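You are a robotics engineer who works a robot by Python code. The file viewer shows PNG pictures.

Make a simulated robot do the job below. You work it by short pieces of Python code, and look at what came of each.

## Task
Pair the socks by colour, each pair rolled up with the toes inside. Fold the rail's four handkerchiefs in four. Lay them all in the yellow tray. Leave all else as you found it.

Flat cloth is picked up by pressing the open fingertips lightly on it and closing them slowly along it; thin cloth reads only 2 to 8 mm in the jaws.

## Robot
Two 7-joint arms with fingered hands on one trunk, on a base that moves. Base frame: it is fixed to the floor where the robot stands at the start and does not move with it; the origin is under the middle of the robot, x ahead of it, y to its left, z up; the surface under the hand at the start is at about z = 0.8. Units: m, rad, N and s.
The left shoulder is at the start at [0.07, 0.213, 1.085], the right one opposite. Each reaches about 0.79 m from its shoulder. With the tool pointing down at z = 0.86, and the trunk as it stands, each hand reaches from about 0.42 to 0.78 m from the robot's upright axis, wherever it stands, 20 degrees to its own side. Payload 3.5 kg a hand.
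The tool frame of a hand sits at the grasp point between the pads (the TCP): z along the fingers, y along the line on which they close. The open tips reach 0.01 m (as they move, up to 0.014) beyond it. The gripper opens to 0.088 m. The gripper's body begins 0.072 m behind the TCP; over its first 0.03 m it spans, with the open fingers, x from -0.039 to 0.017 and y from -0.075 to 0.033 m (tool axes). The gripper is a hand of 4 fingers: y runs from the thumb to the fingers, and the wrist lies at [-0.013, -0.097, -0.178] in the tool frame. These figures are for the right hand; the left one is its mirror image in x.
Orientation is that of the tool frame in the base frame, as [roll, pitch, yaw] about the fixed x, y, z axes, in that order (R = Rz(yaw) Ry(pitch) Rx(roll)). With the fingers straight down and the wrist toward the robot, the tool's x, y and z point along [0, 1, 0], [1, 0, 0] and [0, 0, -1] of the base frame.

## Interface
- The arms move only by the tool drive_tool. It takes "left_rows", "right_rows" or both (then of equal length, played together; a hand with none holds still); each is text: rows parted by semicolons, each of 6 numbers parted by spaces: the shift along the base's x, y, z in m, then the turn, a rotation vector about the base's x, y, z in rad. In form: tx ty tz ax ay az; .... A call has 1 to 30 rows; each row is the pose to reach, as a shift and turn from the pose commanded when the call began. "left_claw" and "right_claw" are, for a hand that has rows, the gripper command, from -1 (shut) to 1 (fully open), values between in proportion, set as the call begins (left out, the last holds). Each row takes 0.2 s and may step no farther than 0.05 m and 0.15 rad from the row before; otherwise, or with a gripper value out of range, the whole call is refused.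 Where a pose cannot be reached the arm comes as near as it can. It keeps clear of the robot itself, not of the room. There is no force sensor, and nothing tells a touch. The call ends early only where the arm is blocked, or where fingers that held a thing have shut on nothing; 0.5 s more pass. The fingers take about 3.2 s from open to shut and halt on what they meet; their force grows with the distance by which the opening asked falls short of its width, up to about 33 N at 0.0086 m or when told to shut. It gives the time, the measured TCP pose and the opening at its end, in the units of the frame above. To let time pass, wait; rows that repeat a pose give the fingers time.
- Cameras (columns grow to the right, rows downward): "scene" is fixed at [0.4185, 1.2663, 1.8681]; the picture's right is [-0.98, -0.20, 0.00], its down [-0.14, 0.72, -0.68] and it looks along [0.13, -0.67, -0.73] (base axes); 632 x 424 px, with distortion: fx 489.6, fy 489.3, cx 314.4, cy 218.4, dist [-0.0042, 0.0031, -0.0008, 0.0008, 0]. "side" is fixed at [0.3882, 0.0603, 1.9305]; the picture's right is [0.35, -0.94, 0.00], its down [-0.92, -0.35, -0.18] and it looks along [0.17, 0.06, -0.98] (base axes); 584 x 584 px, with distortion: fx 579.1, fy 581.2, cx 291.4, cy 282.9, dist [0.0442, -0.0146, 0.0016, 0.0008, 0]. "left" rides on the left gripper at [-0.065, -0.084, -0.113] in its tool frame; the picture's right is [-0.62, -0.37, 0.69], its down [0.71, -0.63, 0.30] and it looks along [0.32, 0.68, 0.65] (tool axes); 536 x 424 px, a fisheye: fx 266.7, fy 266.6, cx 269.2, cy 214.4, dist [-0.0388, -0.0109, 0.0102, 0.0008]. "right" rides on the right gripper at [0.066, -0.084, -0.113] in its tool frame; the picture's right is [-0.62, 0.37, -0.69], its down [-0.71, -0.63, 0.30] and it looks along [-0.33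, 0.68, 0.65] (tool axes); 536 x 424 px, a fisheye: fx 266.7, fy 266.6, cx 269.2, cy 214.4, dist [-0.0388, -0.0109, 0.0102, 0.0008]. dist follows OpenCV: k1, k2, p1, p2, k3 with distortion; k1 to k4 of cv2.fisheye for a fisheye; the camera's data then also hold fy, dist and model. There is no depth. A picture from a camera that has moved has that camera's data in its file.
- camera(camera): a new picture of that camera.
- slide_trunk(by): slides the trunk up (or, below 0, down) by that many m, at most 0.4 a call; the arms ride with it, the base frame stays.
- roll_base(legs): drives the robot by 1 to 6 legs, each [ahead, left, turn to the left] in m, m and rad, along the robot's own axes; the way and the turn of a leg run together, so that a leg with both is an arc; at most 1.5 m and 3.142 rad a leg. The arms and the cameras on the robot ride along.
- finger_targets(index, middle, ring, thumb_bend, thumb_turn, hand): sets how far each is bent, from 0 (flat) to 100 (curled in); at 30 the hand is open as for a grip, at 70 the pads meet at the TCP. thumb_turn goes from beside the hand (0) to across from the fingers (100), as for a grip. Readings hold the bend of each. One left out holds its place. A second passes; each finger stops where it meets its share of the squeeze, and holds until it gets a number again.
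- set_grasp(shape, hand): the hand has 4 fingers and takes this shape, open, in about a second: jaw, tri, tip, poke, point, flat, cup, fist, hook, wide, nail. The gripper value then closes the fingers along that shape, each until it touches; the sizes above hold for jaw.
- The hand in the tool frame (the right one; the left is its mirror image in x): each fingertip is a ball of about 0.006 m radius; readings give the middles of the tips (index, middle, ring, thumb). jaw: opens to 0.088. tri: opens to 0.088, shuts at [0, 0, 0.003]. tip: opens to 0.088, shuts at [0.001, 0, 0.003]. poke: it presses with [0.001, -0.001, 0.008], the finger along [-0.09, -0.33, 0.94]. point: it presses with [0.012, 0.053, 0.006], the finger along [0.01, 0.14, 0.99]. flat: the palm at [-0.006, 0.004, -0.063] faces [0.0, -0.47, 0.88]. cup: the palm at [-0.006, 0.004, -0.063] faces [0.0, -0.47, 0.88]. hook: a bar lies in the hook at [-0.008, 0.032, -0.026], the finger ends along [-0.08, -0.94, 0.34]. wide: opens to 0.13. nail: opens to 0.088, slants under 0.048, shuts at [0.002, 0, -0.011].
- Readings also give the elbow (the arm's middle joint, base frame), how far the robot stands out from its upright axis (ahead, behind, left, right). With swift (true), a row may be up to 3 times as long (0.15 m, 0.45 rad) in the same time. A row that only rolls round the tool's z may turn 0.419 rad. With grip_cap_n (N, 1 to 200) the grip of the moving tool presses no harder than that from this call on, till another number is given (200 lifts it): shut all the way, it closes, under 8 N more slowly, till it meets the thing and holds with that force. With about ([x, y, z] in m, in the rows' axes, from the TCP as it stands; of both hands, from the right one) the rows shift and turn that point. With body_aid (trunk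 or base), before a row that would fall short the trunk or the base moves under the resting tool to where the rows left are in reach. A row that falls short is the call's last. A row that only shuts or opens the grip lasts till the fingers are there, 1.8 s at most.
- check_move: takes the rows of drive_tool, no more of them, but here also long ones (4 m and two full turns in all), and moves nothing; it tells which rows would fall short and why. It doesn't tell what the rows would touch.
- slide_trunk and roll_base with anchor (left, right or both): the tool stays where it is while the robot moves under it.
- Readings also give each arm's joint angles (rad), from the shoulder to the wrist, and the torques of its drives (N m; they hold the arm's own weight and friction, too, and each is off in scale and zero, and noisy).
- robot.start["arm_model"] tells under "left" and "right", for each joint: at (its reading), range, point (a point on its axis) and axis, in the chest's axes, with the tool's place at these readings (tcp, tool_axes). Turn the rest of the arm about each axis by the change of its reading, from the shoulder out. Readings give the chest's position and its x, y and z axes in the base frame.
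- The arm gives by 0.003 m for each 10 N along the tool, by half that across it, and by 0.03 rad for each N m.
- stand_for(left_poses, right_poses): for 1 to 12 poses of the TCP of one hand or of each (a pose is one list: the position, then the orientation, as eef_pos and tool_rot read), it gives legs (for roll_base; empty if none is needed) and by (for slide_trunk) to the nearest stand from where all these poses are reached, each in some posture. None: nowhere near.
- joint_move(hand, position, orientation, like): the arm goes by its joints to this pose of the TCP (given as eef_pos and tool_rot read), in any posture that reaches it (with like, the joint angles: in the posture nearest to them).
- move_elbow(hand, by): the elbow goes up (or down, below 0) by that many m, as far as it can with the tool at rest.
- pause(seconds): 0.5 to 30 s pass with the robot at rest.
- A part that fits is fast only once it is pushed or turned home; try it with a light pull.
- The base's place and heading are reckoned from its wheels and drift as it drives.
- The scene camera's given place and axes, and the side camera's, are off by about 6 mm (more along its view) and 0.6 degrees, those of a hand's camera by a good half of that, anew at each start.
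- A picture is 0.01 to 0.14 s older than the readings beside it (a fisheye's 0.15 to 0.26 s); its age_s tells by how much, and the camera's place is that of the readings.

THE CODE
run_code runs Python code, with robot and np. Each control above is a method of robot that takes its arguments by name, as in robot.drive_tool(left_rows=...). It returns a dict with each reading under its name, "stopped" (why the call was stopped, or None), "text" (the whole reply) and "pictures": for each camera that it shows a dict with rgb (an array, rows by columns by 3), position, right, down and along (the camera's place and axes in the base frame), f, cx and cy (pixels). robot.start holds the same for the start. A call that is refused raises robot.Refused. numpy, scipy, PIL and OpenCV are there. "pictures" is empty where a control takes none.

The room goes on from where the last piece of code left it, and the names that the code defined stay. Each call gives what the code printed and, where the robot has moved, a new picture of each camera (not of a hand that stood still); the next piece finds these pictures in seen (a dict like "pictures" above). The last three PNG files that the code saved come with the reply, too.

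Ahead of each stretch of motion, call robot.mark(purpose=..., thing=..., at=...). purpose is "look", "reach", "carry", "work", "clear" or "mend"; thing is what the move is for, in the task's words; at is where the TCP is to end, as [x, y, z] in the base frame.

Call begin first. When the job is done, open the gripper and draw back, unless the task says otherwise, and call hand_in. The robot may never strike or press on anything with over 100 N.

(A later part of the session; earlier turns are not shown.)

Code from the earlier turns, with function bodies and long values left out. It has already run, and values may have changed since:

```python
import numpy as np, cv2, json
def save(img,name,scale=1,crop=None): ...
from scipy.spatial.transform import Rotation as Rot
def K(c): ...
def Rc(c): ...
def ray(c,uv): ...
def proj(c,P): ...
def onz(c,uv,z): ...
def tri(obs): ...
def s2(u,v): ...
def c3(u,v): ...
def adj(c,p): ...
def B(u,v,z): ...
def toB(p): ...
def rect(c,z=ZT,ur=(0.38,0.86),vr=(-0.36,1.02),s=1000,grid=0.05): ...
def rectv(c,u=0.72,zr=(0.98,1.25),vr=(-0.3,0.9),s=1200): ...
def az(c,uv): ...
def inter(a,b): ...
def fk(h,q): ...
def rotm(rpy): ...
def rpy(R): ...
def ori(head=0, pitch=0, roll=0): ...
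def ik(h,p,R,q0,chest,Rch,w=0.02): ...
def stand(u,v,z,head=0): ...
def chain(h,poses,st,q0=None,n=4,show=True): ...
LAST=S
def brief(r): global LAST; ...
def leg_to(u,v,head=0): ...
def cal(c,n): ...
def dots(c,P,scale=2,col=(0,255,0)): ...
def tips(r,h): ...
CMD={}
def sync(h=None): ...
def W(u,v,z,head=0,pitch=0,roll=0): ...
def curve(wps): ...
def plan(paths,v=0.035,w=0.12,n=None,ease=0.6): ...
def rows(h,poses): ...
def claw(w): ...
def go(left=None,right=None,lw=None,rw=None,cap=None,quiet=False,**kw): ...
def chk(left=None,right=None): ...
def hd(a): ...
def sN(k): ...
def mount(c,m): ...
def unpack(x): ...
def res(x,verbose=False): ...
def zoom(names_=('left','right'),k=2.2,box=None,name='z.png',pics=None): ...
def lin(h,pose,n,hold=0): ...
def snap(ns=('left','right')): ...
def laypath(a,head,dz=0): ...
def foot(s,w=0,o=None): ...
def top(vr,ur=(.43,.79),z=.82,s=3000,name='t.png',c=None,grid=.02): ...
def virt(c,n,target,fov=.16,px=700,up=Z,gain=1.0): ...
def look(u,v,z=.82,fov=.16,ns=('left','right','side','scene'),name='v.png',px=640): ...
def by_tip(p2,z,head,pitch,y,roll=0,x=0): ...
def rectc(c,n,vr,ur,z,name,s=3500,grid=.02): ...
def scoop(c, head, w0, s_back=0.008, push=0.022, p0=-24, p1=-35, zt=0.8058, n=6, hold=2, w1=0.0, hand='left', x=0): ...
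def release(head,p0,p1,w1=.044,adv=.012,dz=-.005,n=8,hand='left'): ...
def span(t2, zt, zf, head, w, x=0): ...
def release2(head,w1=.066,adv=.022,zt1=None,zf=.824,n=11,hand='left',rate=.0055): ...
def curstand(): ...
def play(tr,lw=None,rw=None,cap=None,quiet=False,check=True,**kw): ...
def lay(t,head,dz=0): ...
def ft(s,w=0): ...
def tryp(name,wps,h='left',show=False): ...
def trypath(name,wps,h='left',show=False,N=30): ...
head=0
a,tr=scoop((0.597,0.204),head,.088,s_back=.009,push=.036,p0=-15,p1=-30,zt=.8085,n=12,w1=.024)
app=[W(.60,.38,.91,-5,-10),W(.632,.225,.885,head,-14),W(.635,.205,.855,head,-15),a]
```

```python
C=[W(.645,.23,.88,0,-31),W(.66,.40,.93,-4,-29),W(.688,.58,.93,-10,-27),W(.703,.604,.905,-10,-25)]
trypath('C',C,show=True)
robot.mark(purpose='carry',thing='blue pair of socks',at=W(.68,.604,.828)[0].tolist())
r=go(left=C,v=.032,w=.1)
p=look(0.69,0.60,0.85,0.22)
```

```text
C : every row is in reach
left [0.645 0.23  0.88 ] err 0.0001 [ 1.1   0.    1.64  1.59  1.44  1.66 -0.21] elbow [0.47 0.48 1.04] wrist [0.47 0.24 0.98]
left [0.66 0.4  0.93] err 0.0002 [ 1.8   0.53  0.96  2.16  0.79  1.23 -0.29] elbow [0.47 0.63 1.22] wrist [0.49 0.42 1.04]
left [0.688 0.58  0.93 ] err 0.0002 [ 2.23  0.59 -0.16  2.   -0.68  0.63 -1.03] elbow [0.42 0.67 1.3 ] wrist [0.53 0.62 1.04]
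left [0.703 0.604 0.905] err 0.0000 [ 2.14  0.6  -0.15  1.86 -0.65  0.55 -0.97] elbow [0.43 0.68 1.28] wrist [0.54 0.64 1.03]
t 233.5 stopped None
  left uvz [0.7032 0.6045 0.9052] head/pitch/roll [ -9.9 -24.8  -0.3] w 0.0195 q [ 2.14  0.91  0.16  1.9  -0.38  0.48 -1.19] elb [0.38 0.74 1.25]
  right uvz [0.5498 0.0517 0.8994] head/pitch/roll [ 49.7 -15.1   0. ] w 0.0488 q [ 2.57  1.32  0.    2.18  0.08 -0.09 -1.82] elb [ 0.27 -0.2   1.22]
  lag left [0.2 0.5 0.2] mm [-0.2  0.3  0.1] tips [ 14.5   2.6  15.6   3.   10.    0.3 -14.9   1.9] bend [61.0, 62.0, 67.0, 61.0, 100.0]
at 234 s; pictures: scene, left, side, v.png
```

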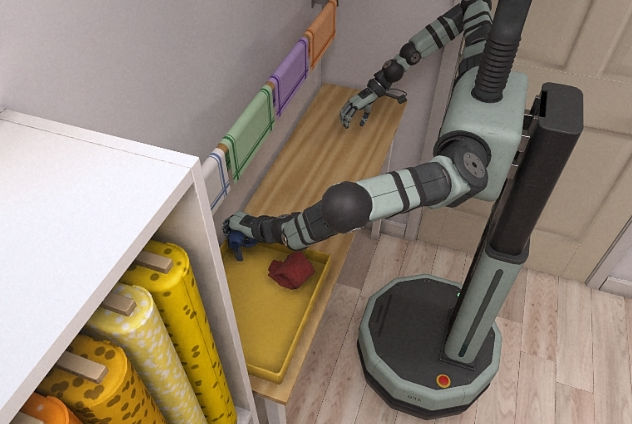

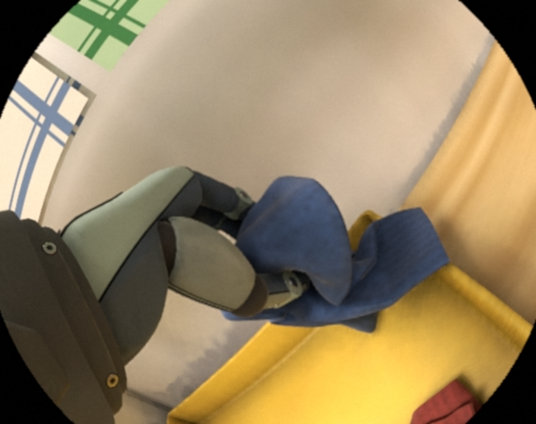

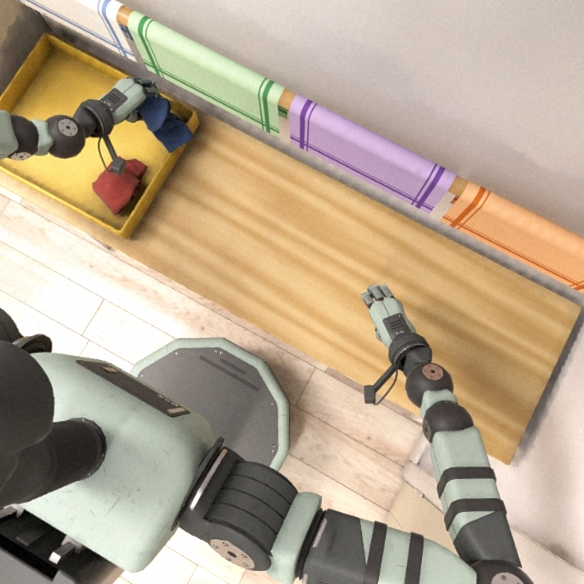

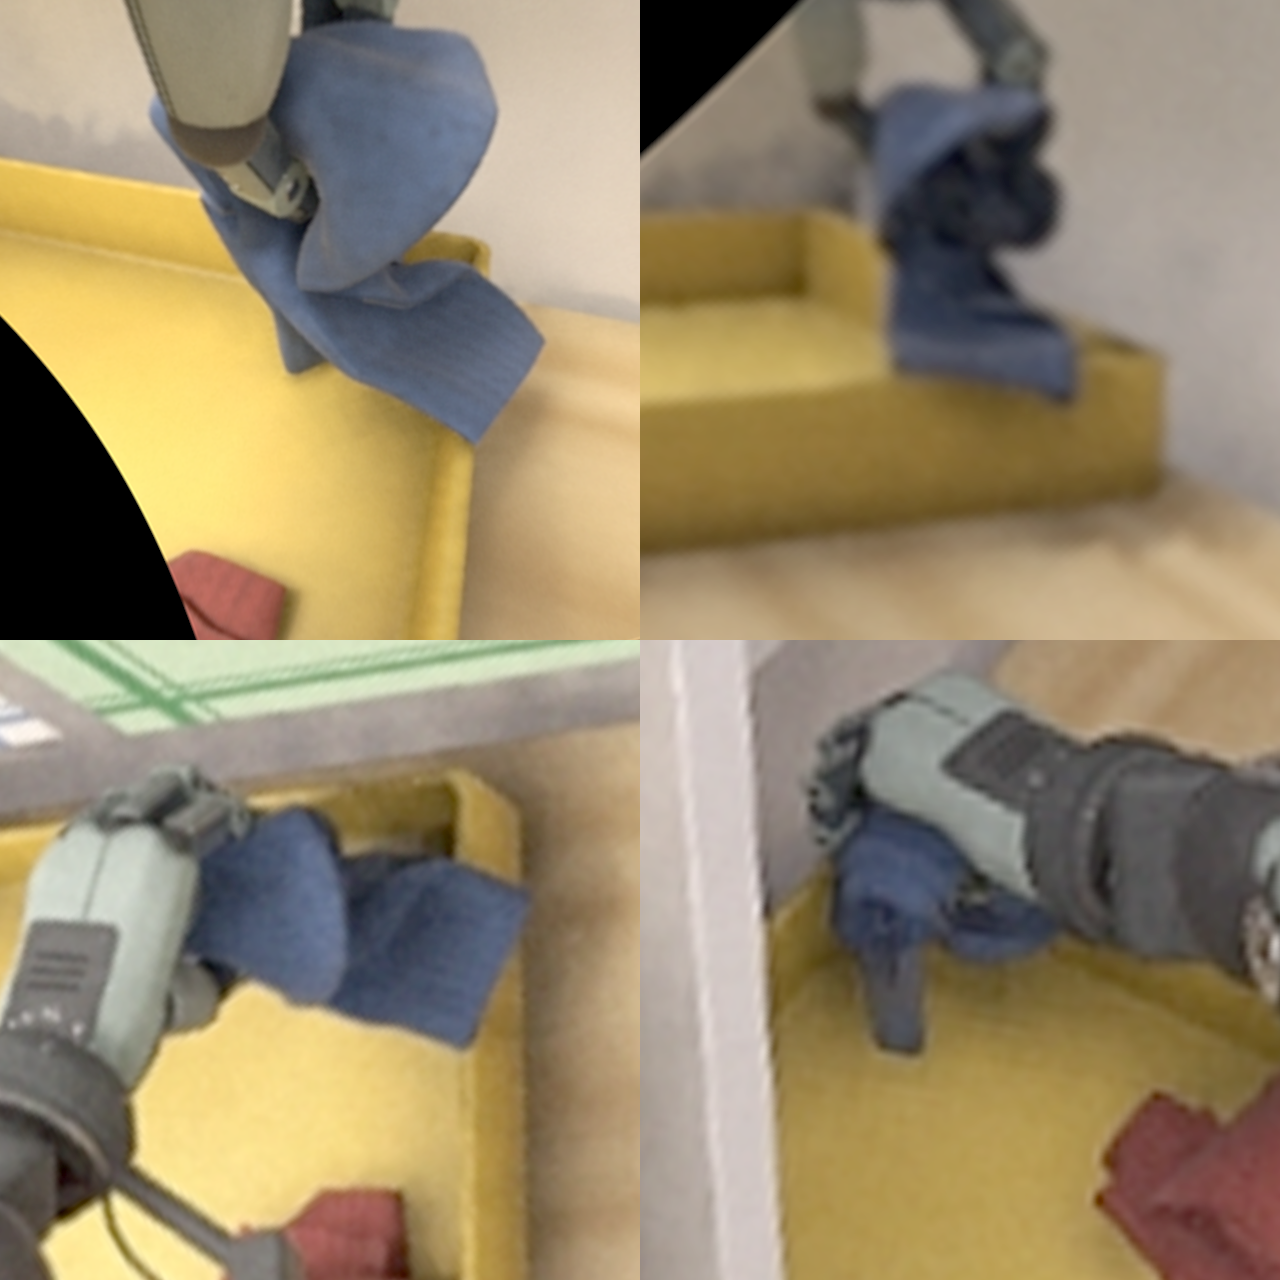

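```python
C=[W(.705,.622,.925,-10,-25),W(.709,.634,.928,-10,-25),W(.714,.612,.918,-10,-25)]
robot.mark(purpose='mend',thing='blue pair of socks',at=C[-1][0].tolist())
r=go(left=C,v=.014,w=.1)
p=look(0.70,0.60,0.85,0.22)
```

```text
t 235.2 stopped None
  left uvz [0.7142 0.6123 0.9189] head/pitch/roll [ -9.8 -24.8  -0.3] w 0.0195 q [ 2.18  0.92  0.16  1.86 -0.33  0.43 -1.16] elb [0.38 0.74 1.26]
  right uvz [0.5499 0.0515 0.8993] head/pitch/roll [ 49.7 -15.1   0. ] w 0.0488 q [ 2.57  1.32  0.    2.18  0.08 -0.09 -1.82] elb [ 0.27 -0.2   1.22]
  lag left [0.2 0.3 0.9] mm [-0.2  0.3  0.2] tips [ 14.5   2.6  15.6   3.   10.    0.3 -14.9   1.9] bend [61.0, 62.0, 67.0, 61.0, 100.0]
at 235 s; pictures: scene, left, side, v.png
```

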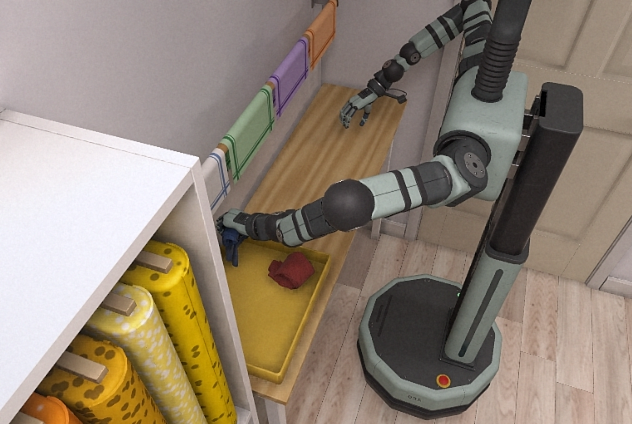

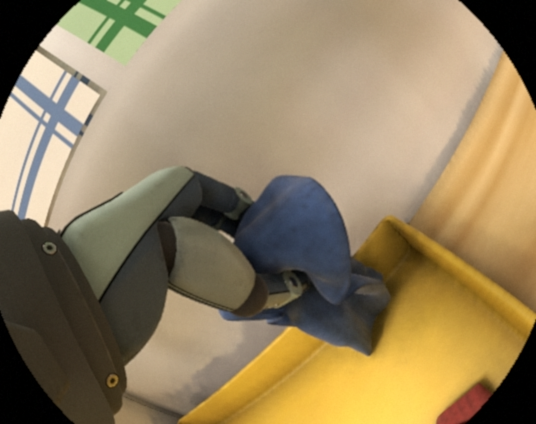

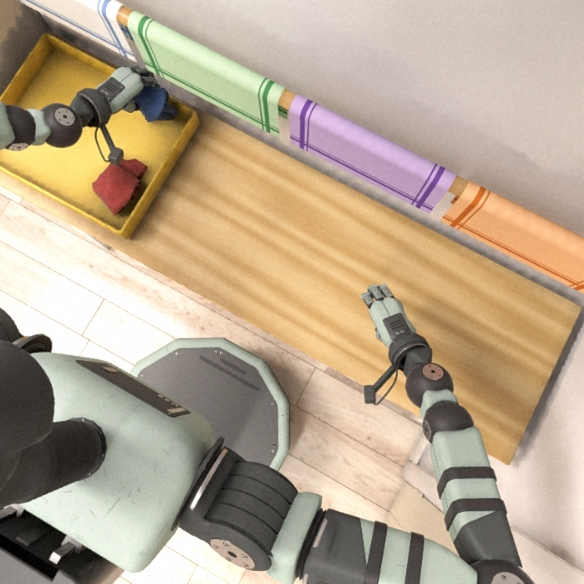

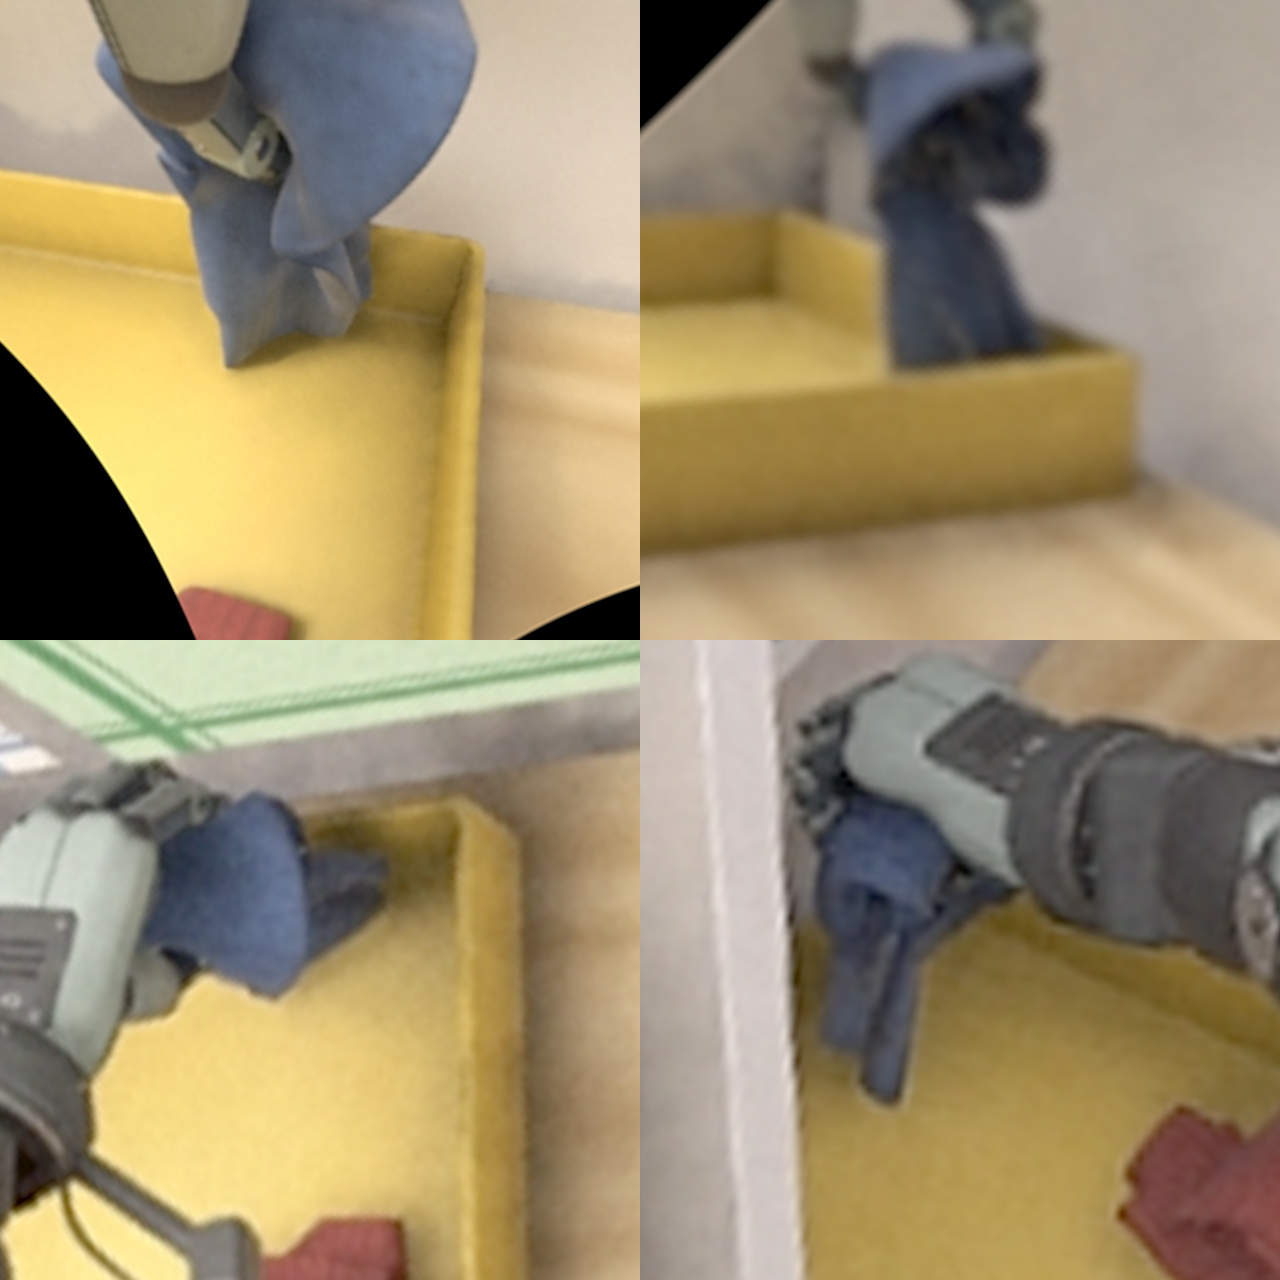

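```python
C=[W(.695,.610,.908,-16,-24),W(.672,.607,.896,-20,-20),W(.652,.604,.876,-20,-12),W(.648,.603,.856,-20,-2)]
trypath('C',C+[W(.66,.604,.84,-20,12),W(.675,.605,.83,-20,25)])
robot.mark(purpose='carry',thing='blue pair of socks',at=W(.675,.605,.83)[0].tolist())
r=go(left=C,v=.014,w=.08)
p=look(0.68,0.60,0.83,0.2)
```

```text
C : every row is in reach
t 238.0 stopped None
  left uvz [0.6477 0.6034 0.8565] head/pitch/roll [-19.8  -1.8  -0.3] w 0.0195 q [ 2.2   0.77  0.08  1.86 -0.09  0.15 -1.05] elb [0.4  0.71 1.28]
  right uvz [0.5499 0.0514 0.8992] head/pitch/roll [ 49.7 -15.1   0. ] w 0.0488 q [ 2.57  1.32  0.    2.18  0.08 -0.09 -1.82] elb [ 0.27 -0.2   1.22]
  lag left [-0.3  0.4  0.5] mm [-0.2  0.3  0.2] tips [ 14.5   2.6  15.6   3.   10.    0.3 -14.9   1.9] bend [61.0, 62.0, 67.0, 61.0, 100.0]
at 238 s; pictures: scene, left, side, v.png
```

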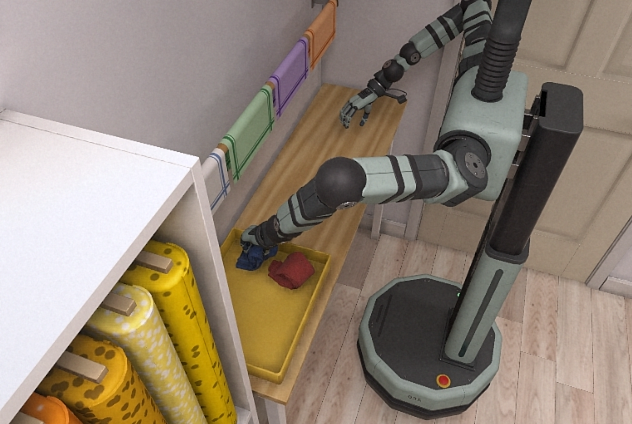

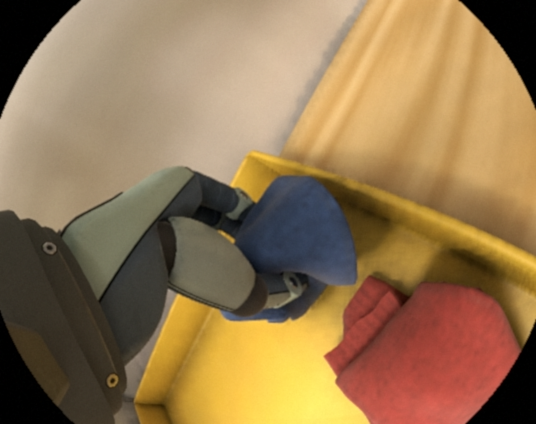

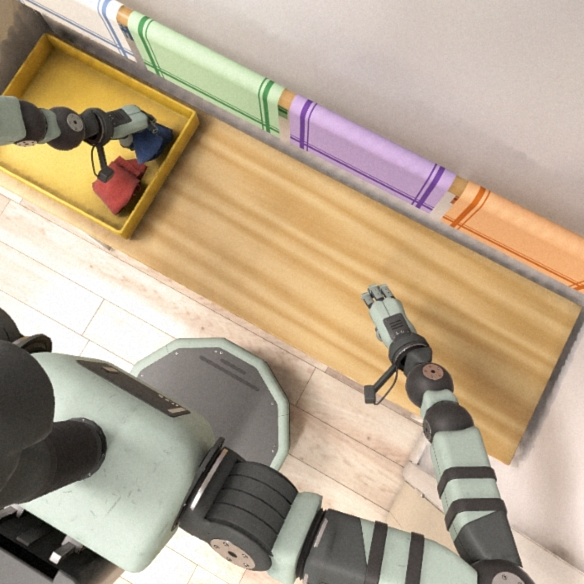

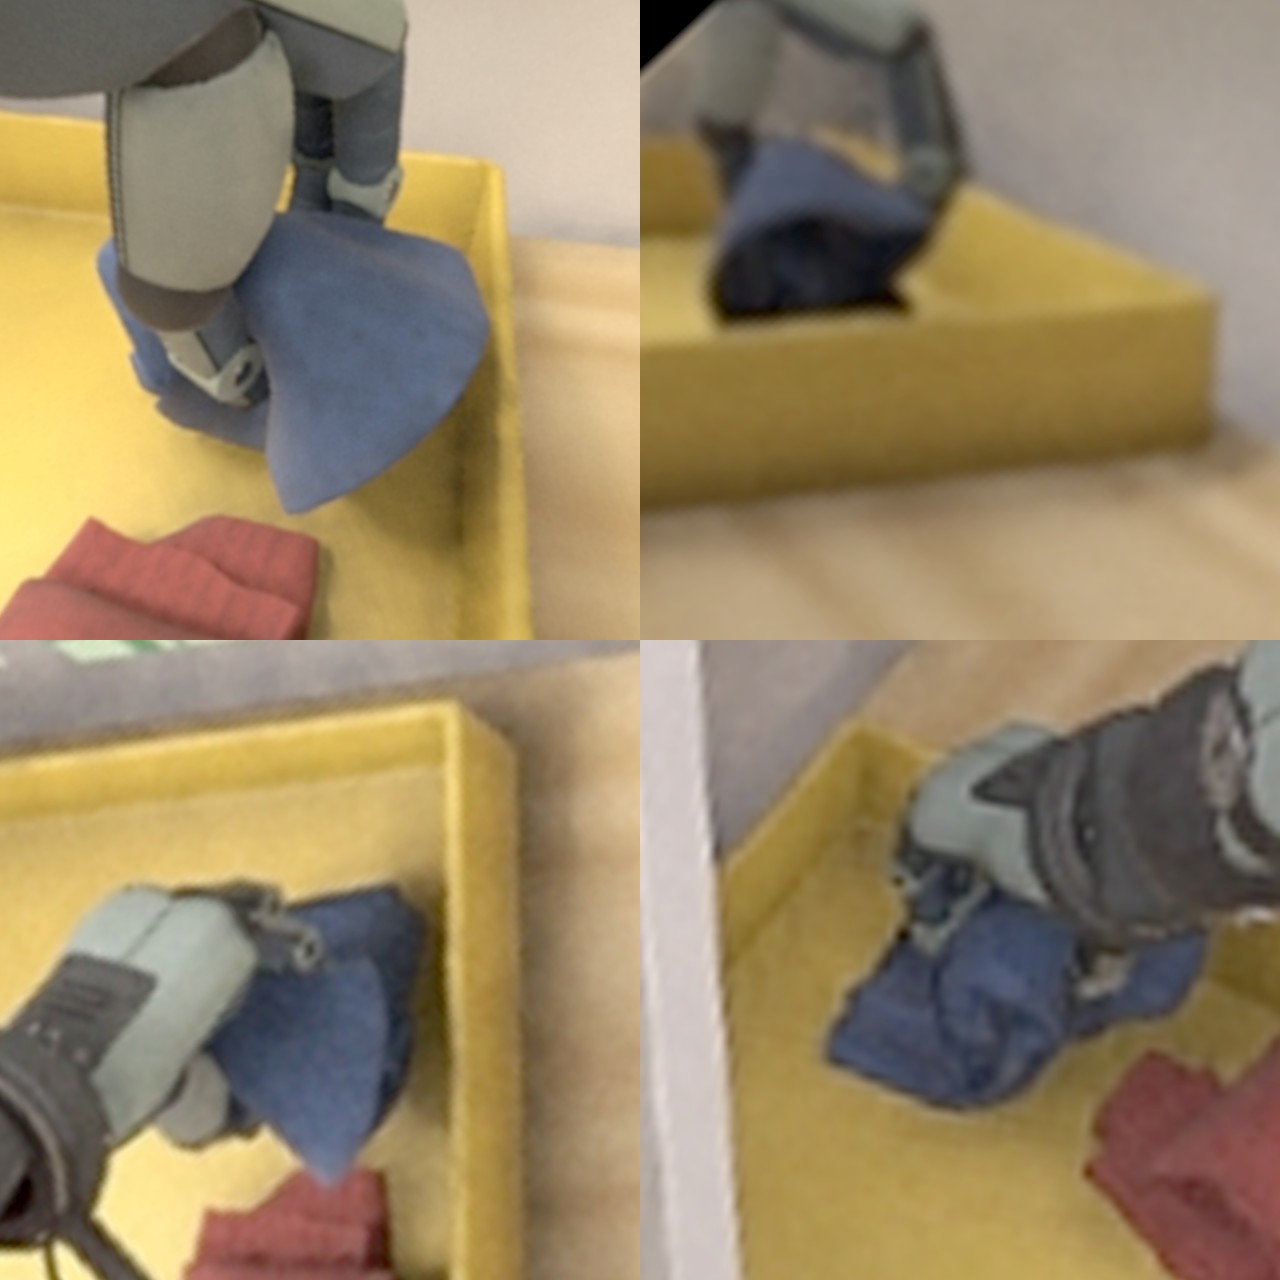

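```python
C=[W(.660,.605,.843,-18,13),W(.677,.608,.831,-15,29)]
r=go(left=C,v=.012,w=.08,quiet=True)
p0=look(0.68,0.60,0.83,0.2,name='v0.png')
robot.mark(purpose='clear',thing='blue pair of socks',at=W(.68,.608,.836)[0].tolist())
r=play({'left':lin('left',W(.680,.608,.836,-15,20),8,1)},lw=.064)
p=look(0.68,0.60,0.83,0.2)
```

```text
t 242.9 stopped None
  left uvz [0.6804 0.6079 0.8369] head/pitch/roll [-14.9  20.1  -0.3] w 0.0622 q [ 2.01  0.47  0.19  1.45  0.19 -0.29 -0.73] elb [0.46 0.64 1.26]
  right uvz [0.5501 0.0514 0.8995] head/pitch/roll [ 49.7 -15.1   0. ] w 0.0488 q [ 2.57  1.32  0.    2.18  0.08 -0.09 -1.82] elb [ 0.27 -0.2   1.22]
  lag left [ 0.4 -0.1  0.9] mm [-0.3  0.2  0.1] tips [ 37.9   2.8  38.1   2.7  38.5   0.1 -38.2   2.2] bend [41.0, 41.0, 41.0, 42.0, 99.0]
at 243 s; pictures: scene, left, side, v0.png, v.png
```

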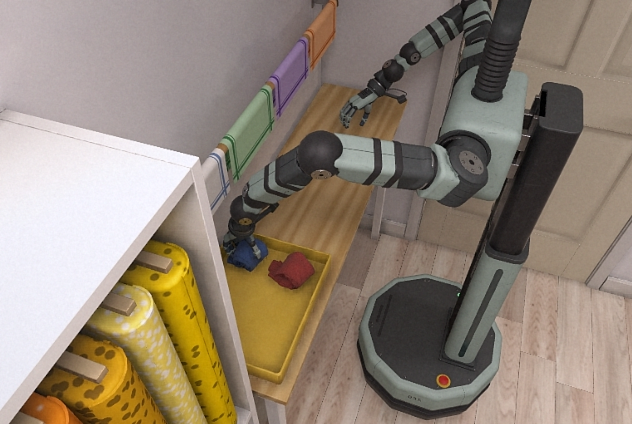

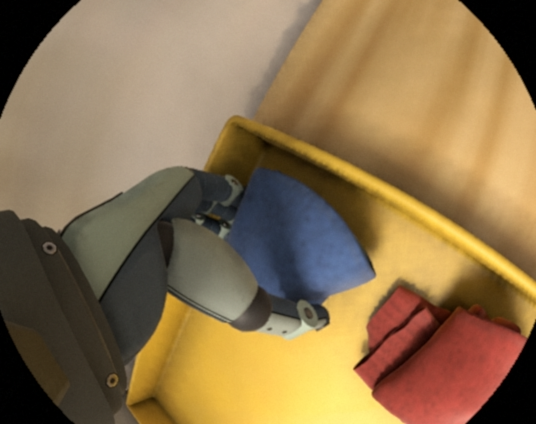

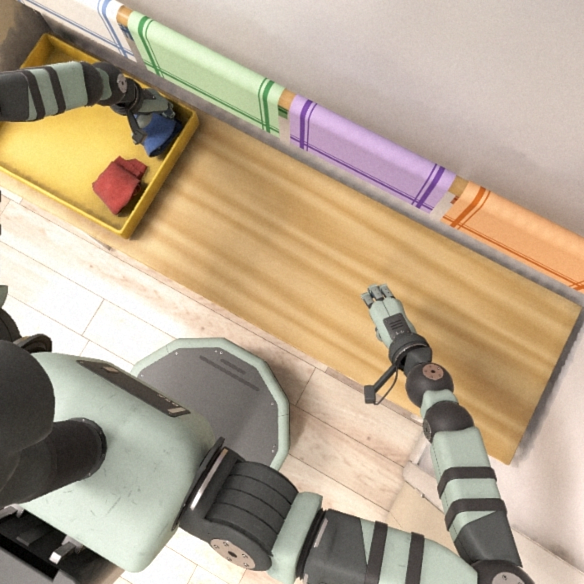

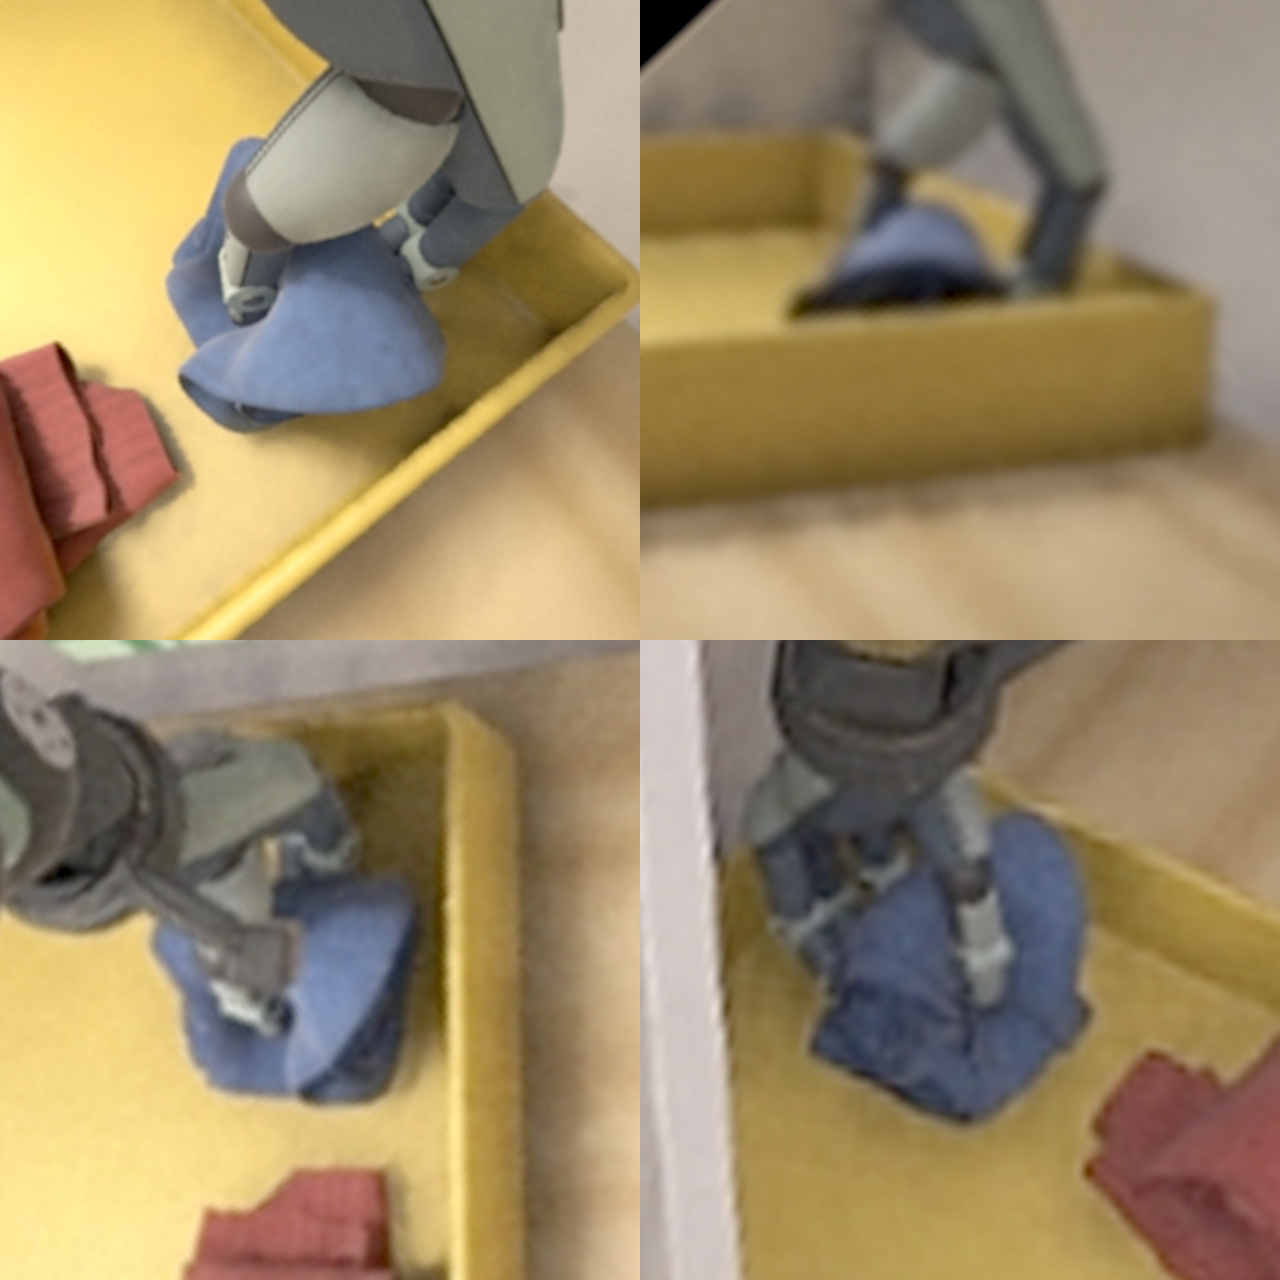

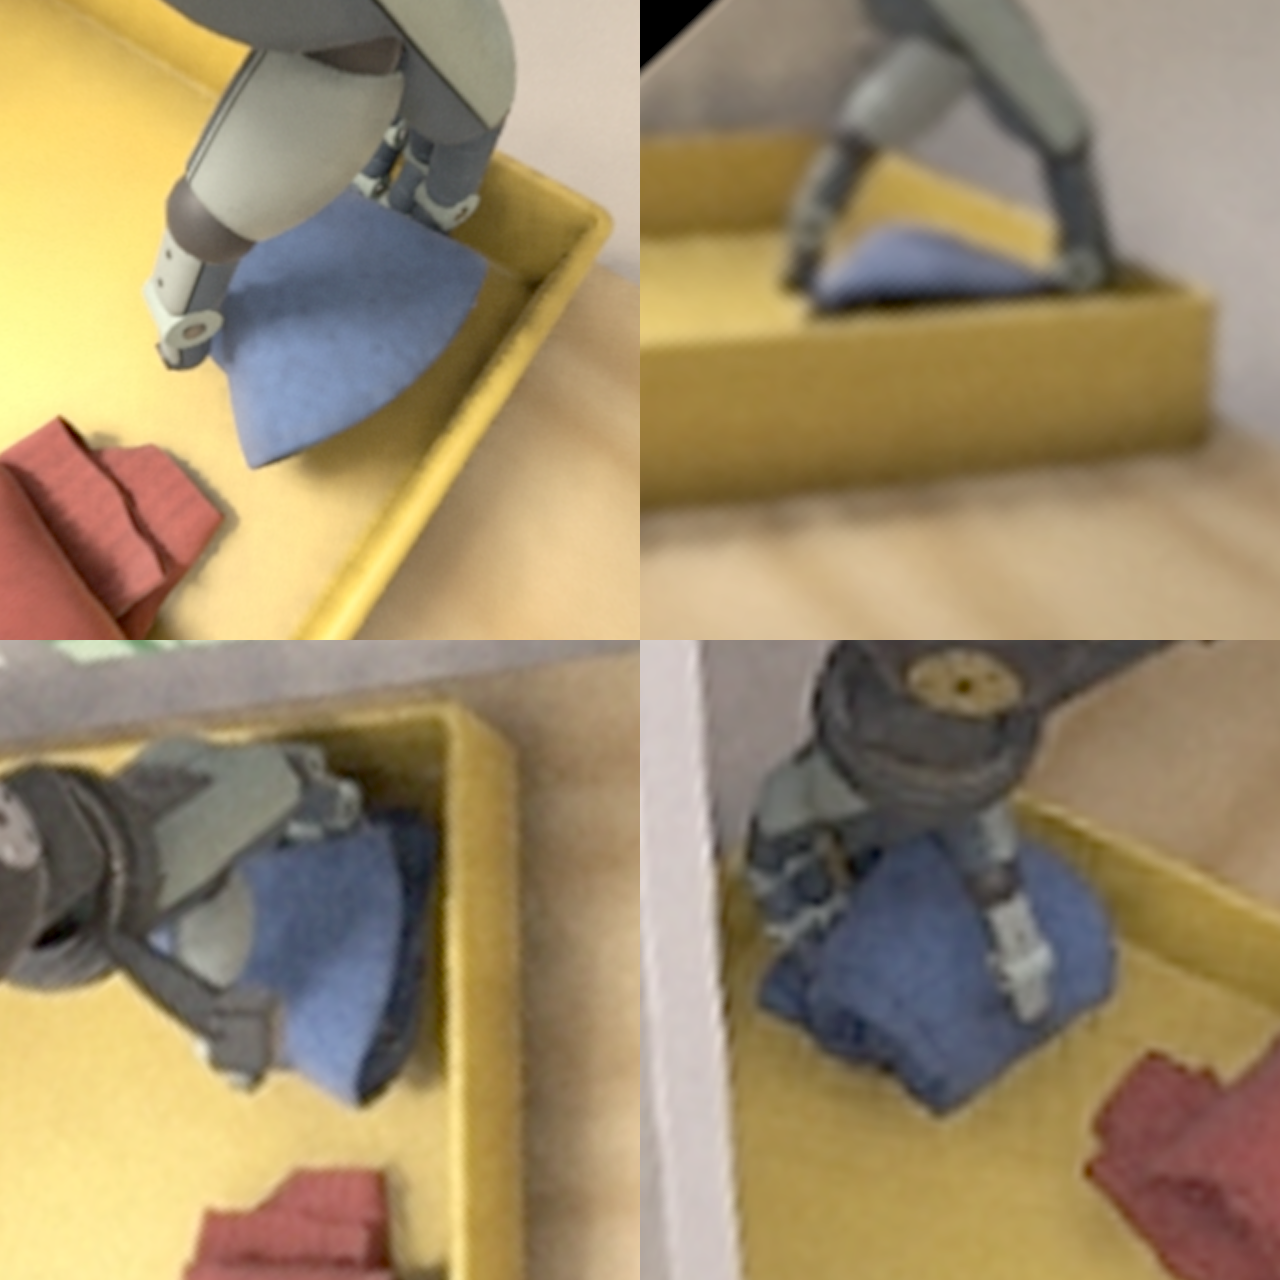

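```python
C=[W(.683,.608,.860,-14,8),W(.668,.606,.892,-12,4),W(.60,.602,.905,-8,10),W(.51,.598,.895,-5,18)]
trypath('C',C+[W(.495,.598,.858,-5,20),W(.56,.598,.858,-5,20)],show=True)
robot.mark(purpose='reach',thing='red pair of socks',at=W(.495,.598,.858)[0].tolist())
r=go(left=C[:3],v=.025,w=.1)
p=look(0.62,0.60,0.83,0.28)
```

```text
C : every row is in reach
left [0.683 0.608 0.86 ] err 0.0000 [ 2.13  0.59  0.17  1.64  0.1  -0.05 -0.78] elbow [0.44 0.67 1.28] wrist [0.62 0.64 1.05]
left [0.668 0.606 0.892] err 0.0000 [ 2.27  0.64  0.13  1.8   0.12  0.05 -0.78] elbow [0.41 0.68 1.31] wrist [0.59 0.64 1.08]
left [0.6   0.602 0.905] err 0.0000 [ 2.45  0.65  0.05  2.05  0.24  0.09 -0.68] elbow [0.38 0.69 1.34] wrist [0.54 0.62 1.1 ]
left [0.51  0.598 0.895] err 0.0000 [ 2.56  0.67 -0.05  2.29  0.33  0.16 -0.6 ] elbow [0.36 0.69 1.35] wrist [0.47 0.61 1.09]
left [0.495 0.598 0.858] err 0.0000 [ 2.42  0.69 -0.03  2.27  0.3   0.24 -0.63] elbow [0.38 0.7  1.33] wrist [0.47 0.61 1.06]
left [0.56  0.598 0.858] err 0.0000 [ 2.31  0.61  0.09  2.04  0.31  0.07 -0.58] elbow [0.41 0.67 1.32] wrist [0.53 0.61 1.06]
t 245.5 stopped None
  left uvz [0.5999 0.6026 0.9055] head/pitch/roll [-8.  10.2 -0.3] w 0.0622 q [ 2.46  0.67  0.06  2.05  0.26  0.09 -0.69] elb [0.38 0.69 1.34]
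  right uvz [0.5498 0.0514 0.8996] head/pitch/roll [ 49.7 -15.1   0. ] w 0.0488 q [ 2.57  1.32  0.    2.18  0.08 -0.09 -1.82] elb [ 0.27 -0.2   1.22]
  lag left [-0.1  0.6  0.5] mm [-0.3  0.3 -0. ] tips [ 37.9   2.8  38.1   2.7  38.5   0.1 -38.2   2.2] bend [41.0, 41.0, 41.0, 42.0, 99.0]
at 246 s; pictures: scene, left, side, v.png
```

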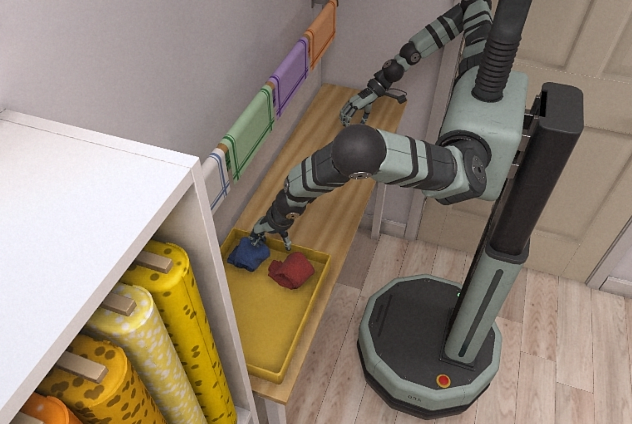

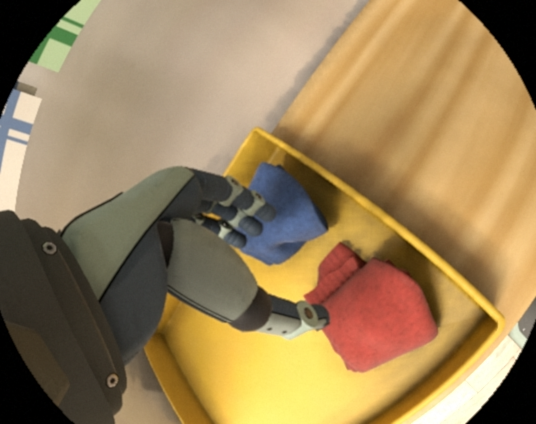

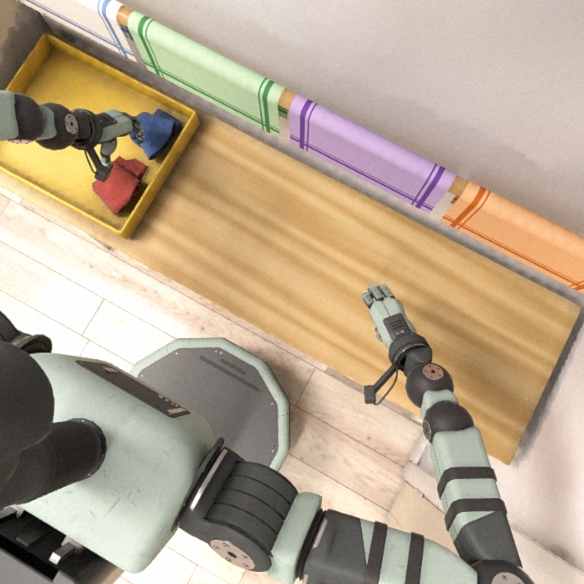

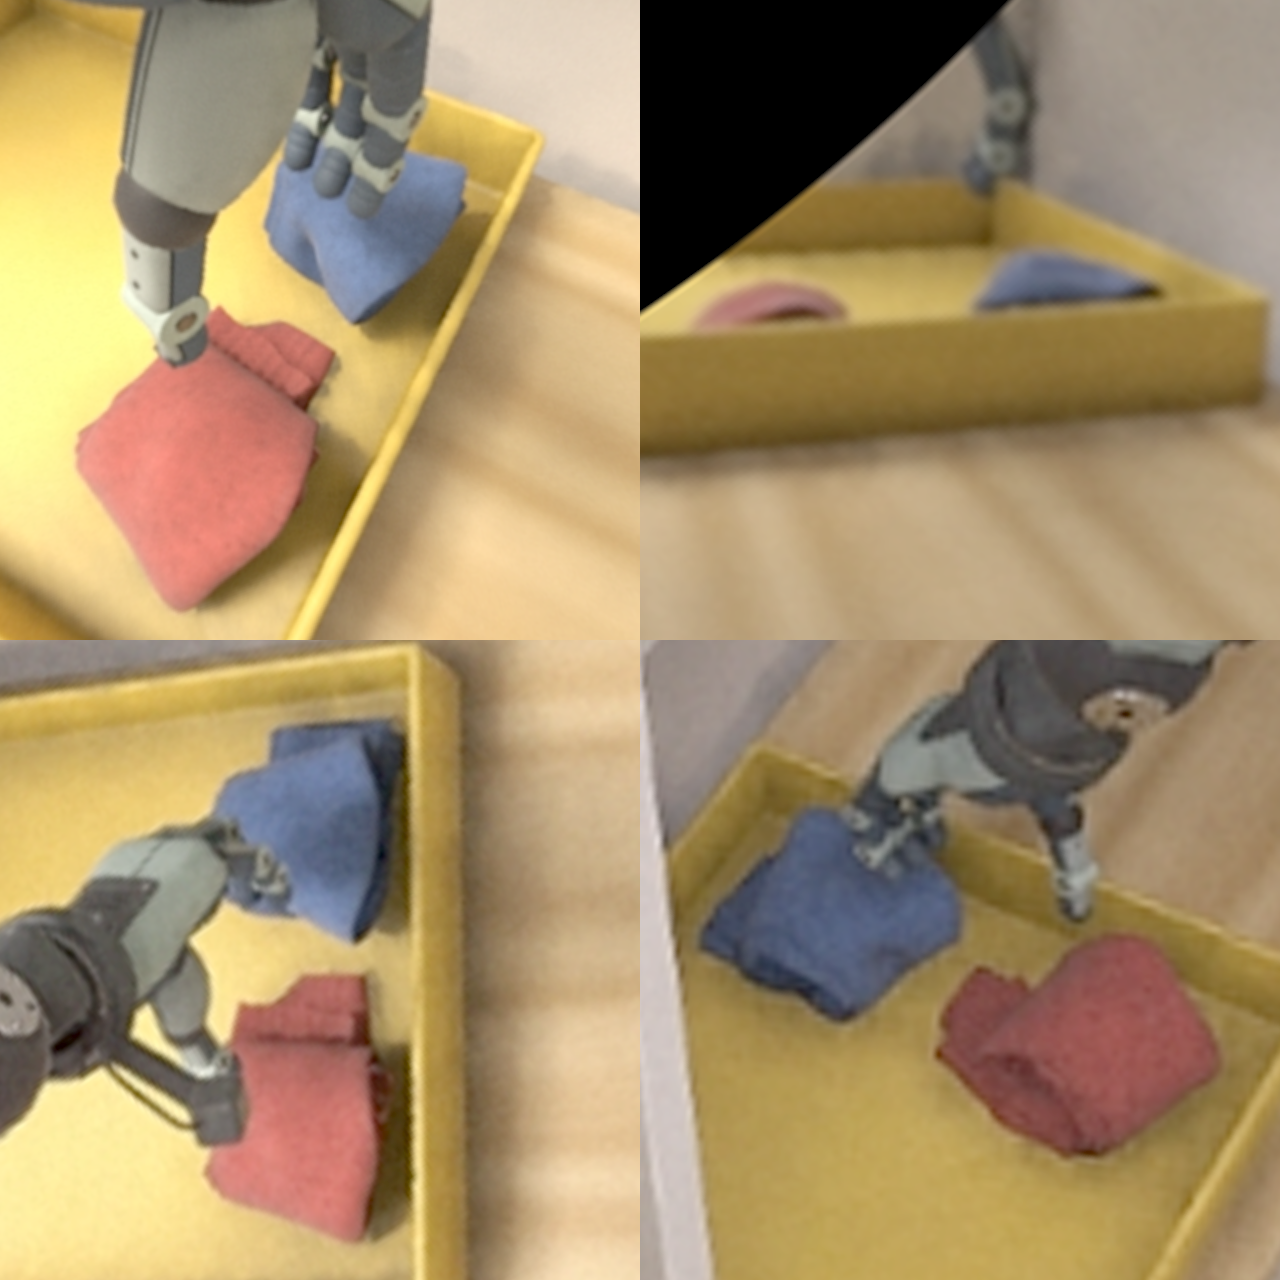

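```python
def th(u,v,z,head=-5,pitch=-14,w=.0635): return by_tip((u,v),z,head,pitch,-(w/2+.0065))
C=[th(.530,.603,.885,-6,-6),th(.524,.603,.858),th(.530,.603,.845)]
D=[th(.56,.601,.845),th(.592,.599,.843)]
trypath('C',C+D)
robot.mark(purpose='reach',thing='red pair of socks',at=C[-1][0].tolist())
r=go(left=C,v=.02,w=.1,quiet=True)
p0=look(0.56,0.60,0.83,0.2,name='v0.png')
robot.mark(purpose='work',thing='red pair of socks',at=D[-1][0].tolist())
r=go(left=D,v=.01,w=.1)
p=look(0.58,0.60,0.83,0.2)
```

```text
C : every row is in reach
t 249.3 stopped None
  left uvz [0.6288 0.5958 0.8559] head/pitch/roll [ -5.  -13.7  -0.5] w 0.0622 q [ 2.13  1.    0.18  2.08 -0.17  0.62 -1.16] elb [0.37 0.75 1.24]
  right uvz [0.5499 0.0516 0.8996] head/pitch/roll [ 49.7 -15.1   0. ] w 0.0488 q [ 2.57  1.32  0.    2.18  0.08 -0.09 -1.82] elb [ 0.27 -0.2   1.22]
  lag left [0.6 0.  0.7] mm [-0.5  0.4  0. ] tips [ 37.9   2.8  38.1   2.7  38.5   0.1 -38.2   2.2] bend [41.0, 41.0, 41.0, 42.0, 99.0]
at 250 s; pictures: scene, left, side, v0.png, v.png
```

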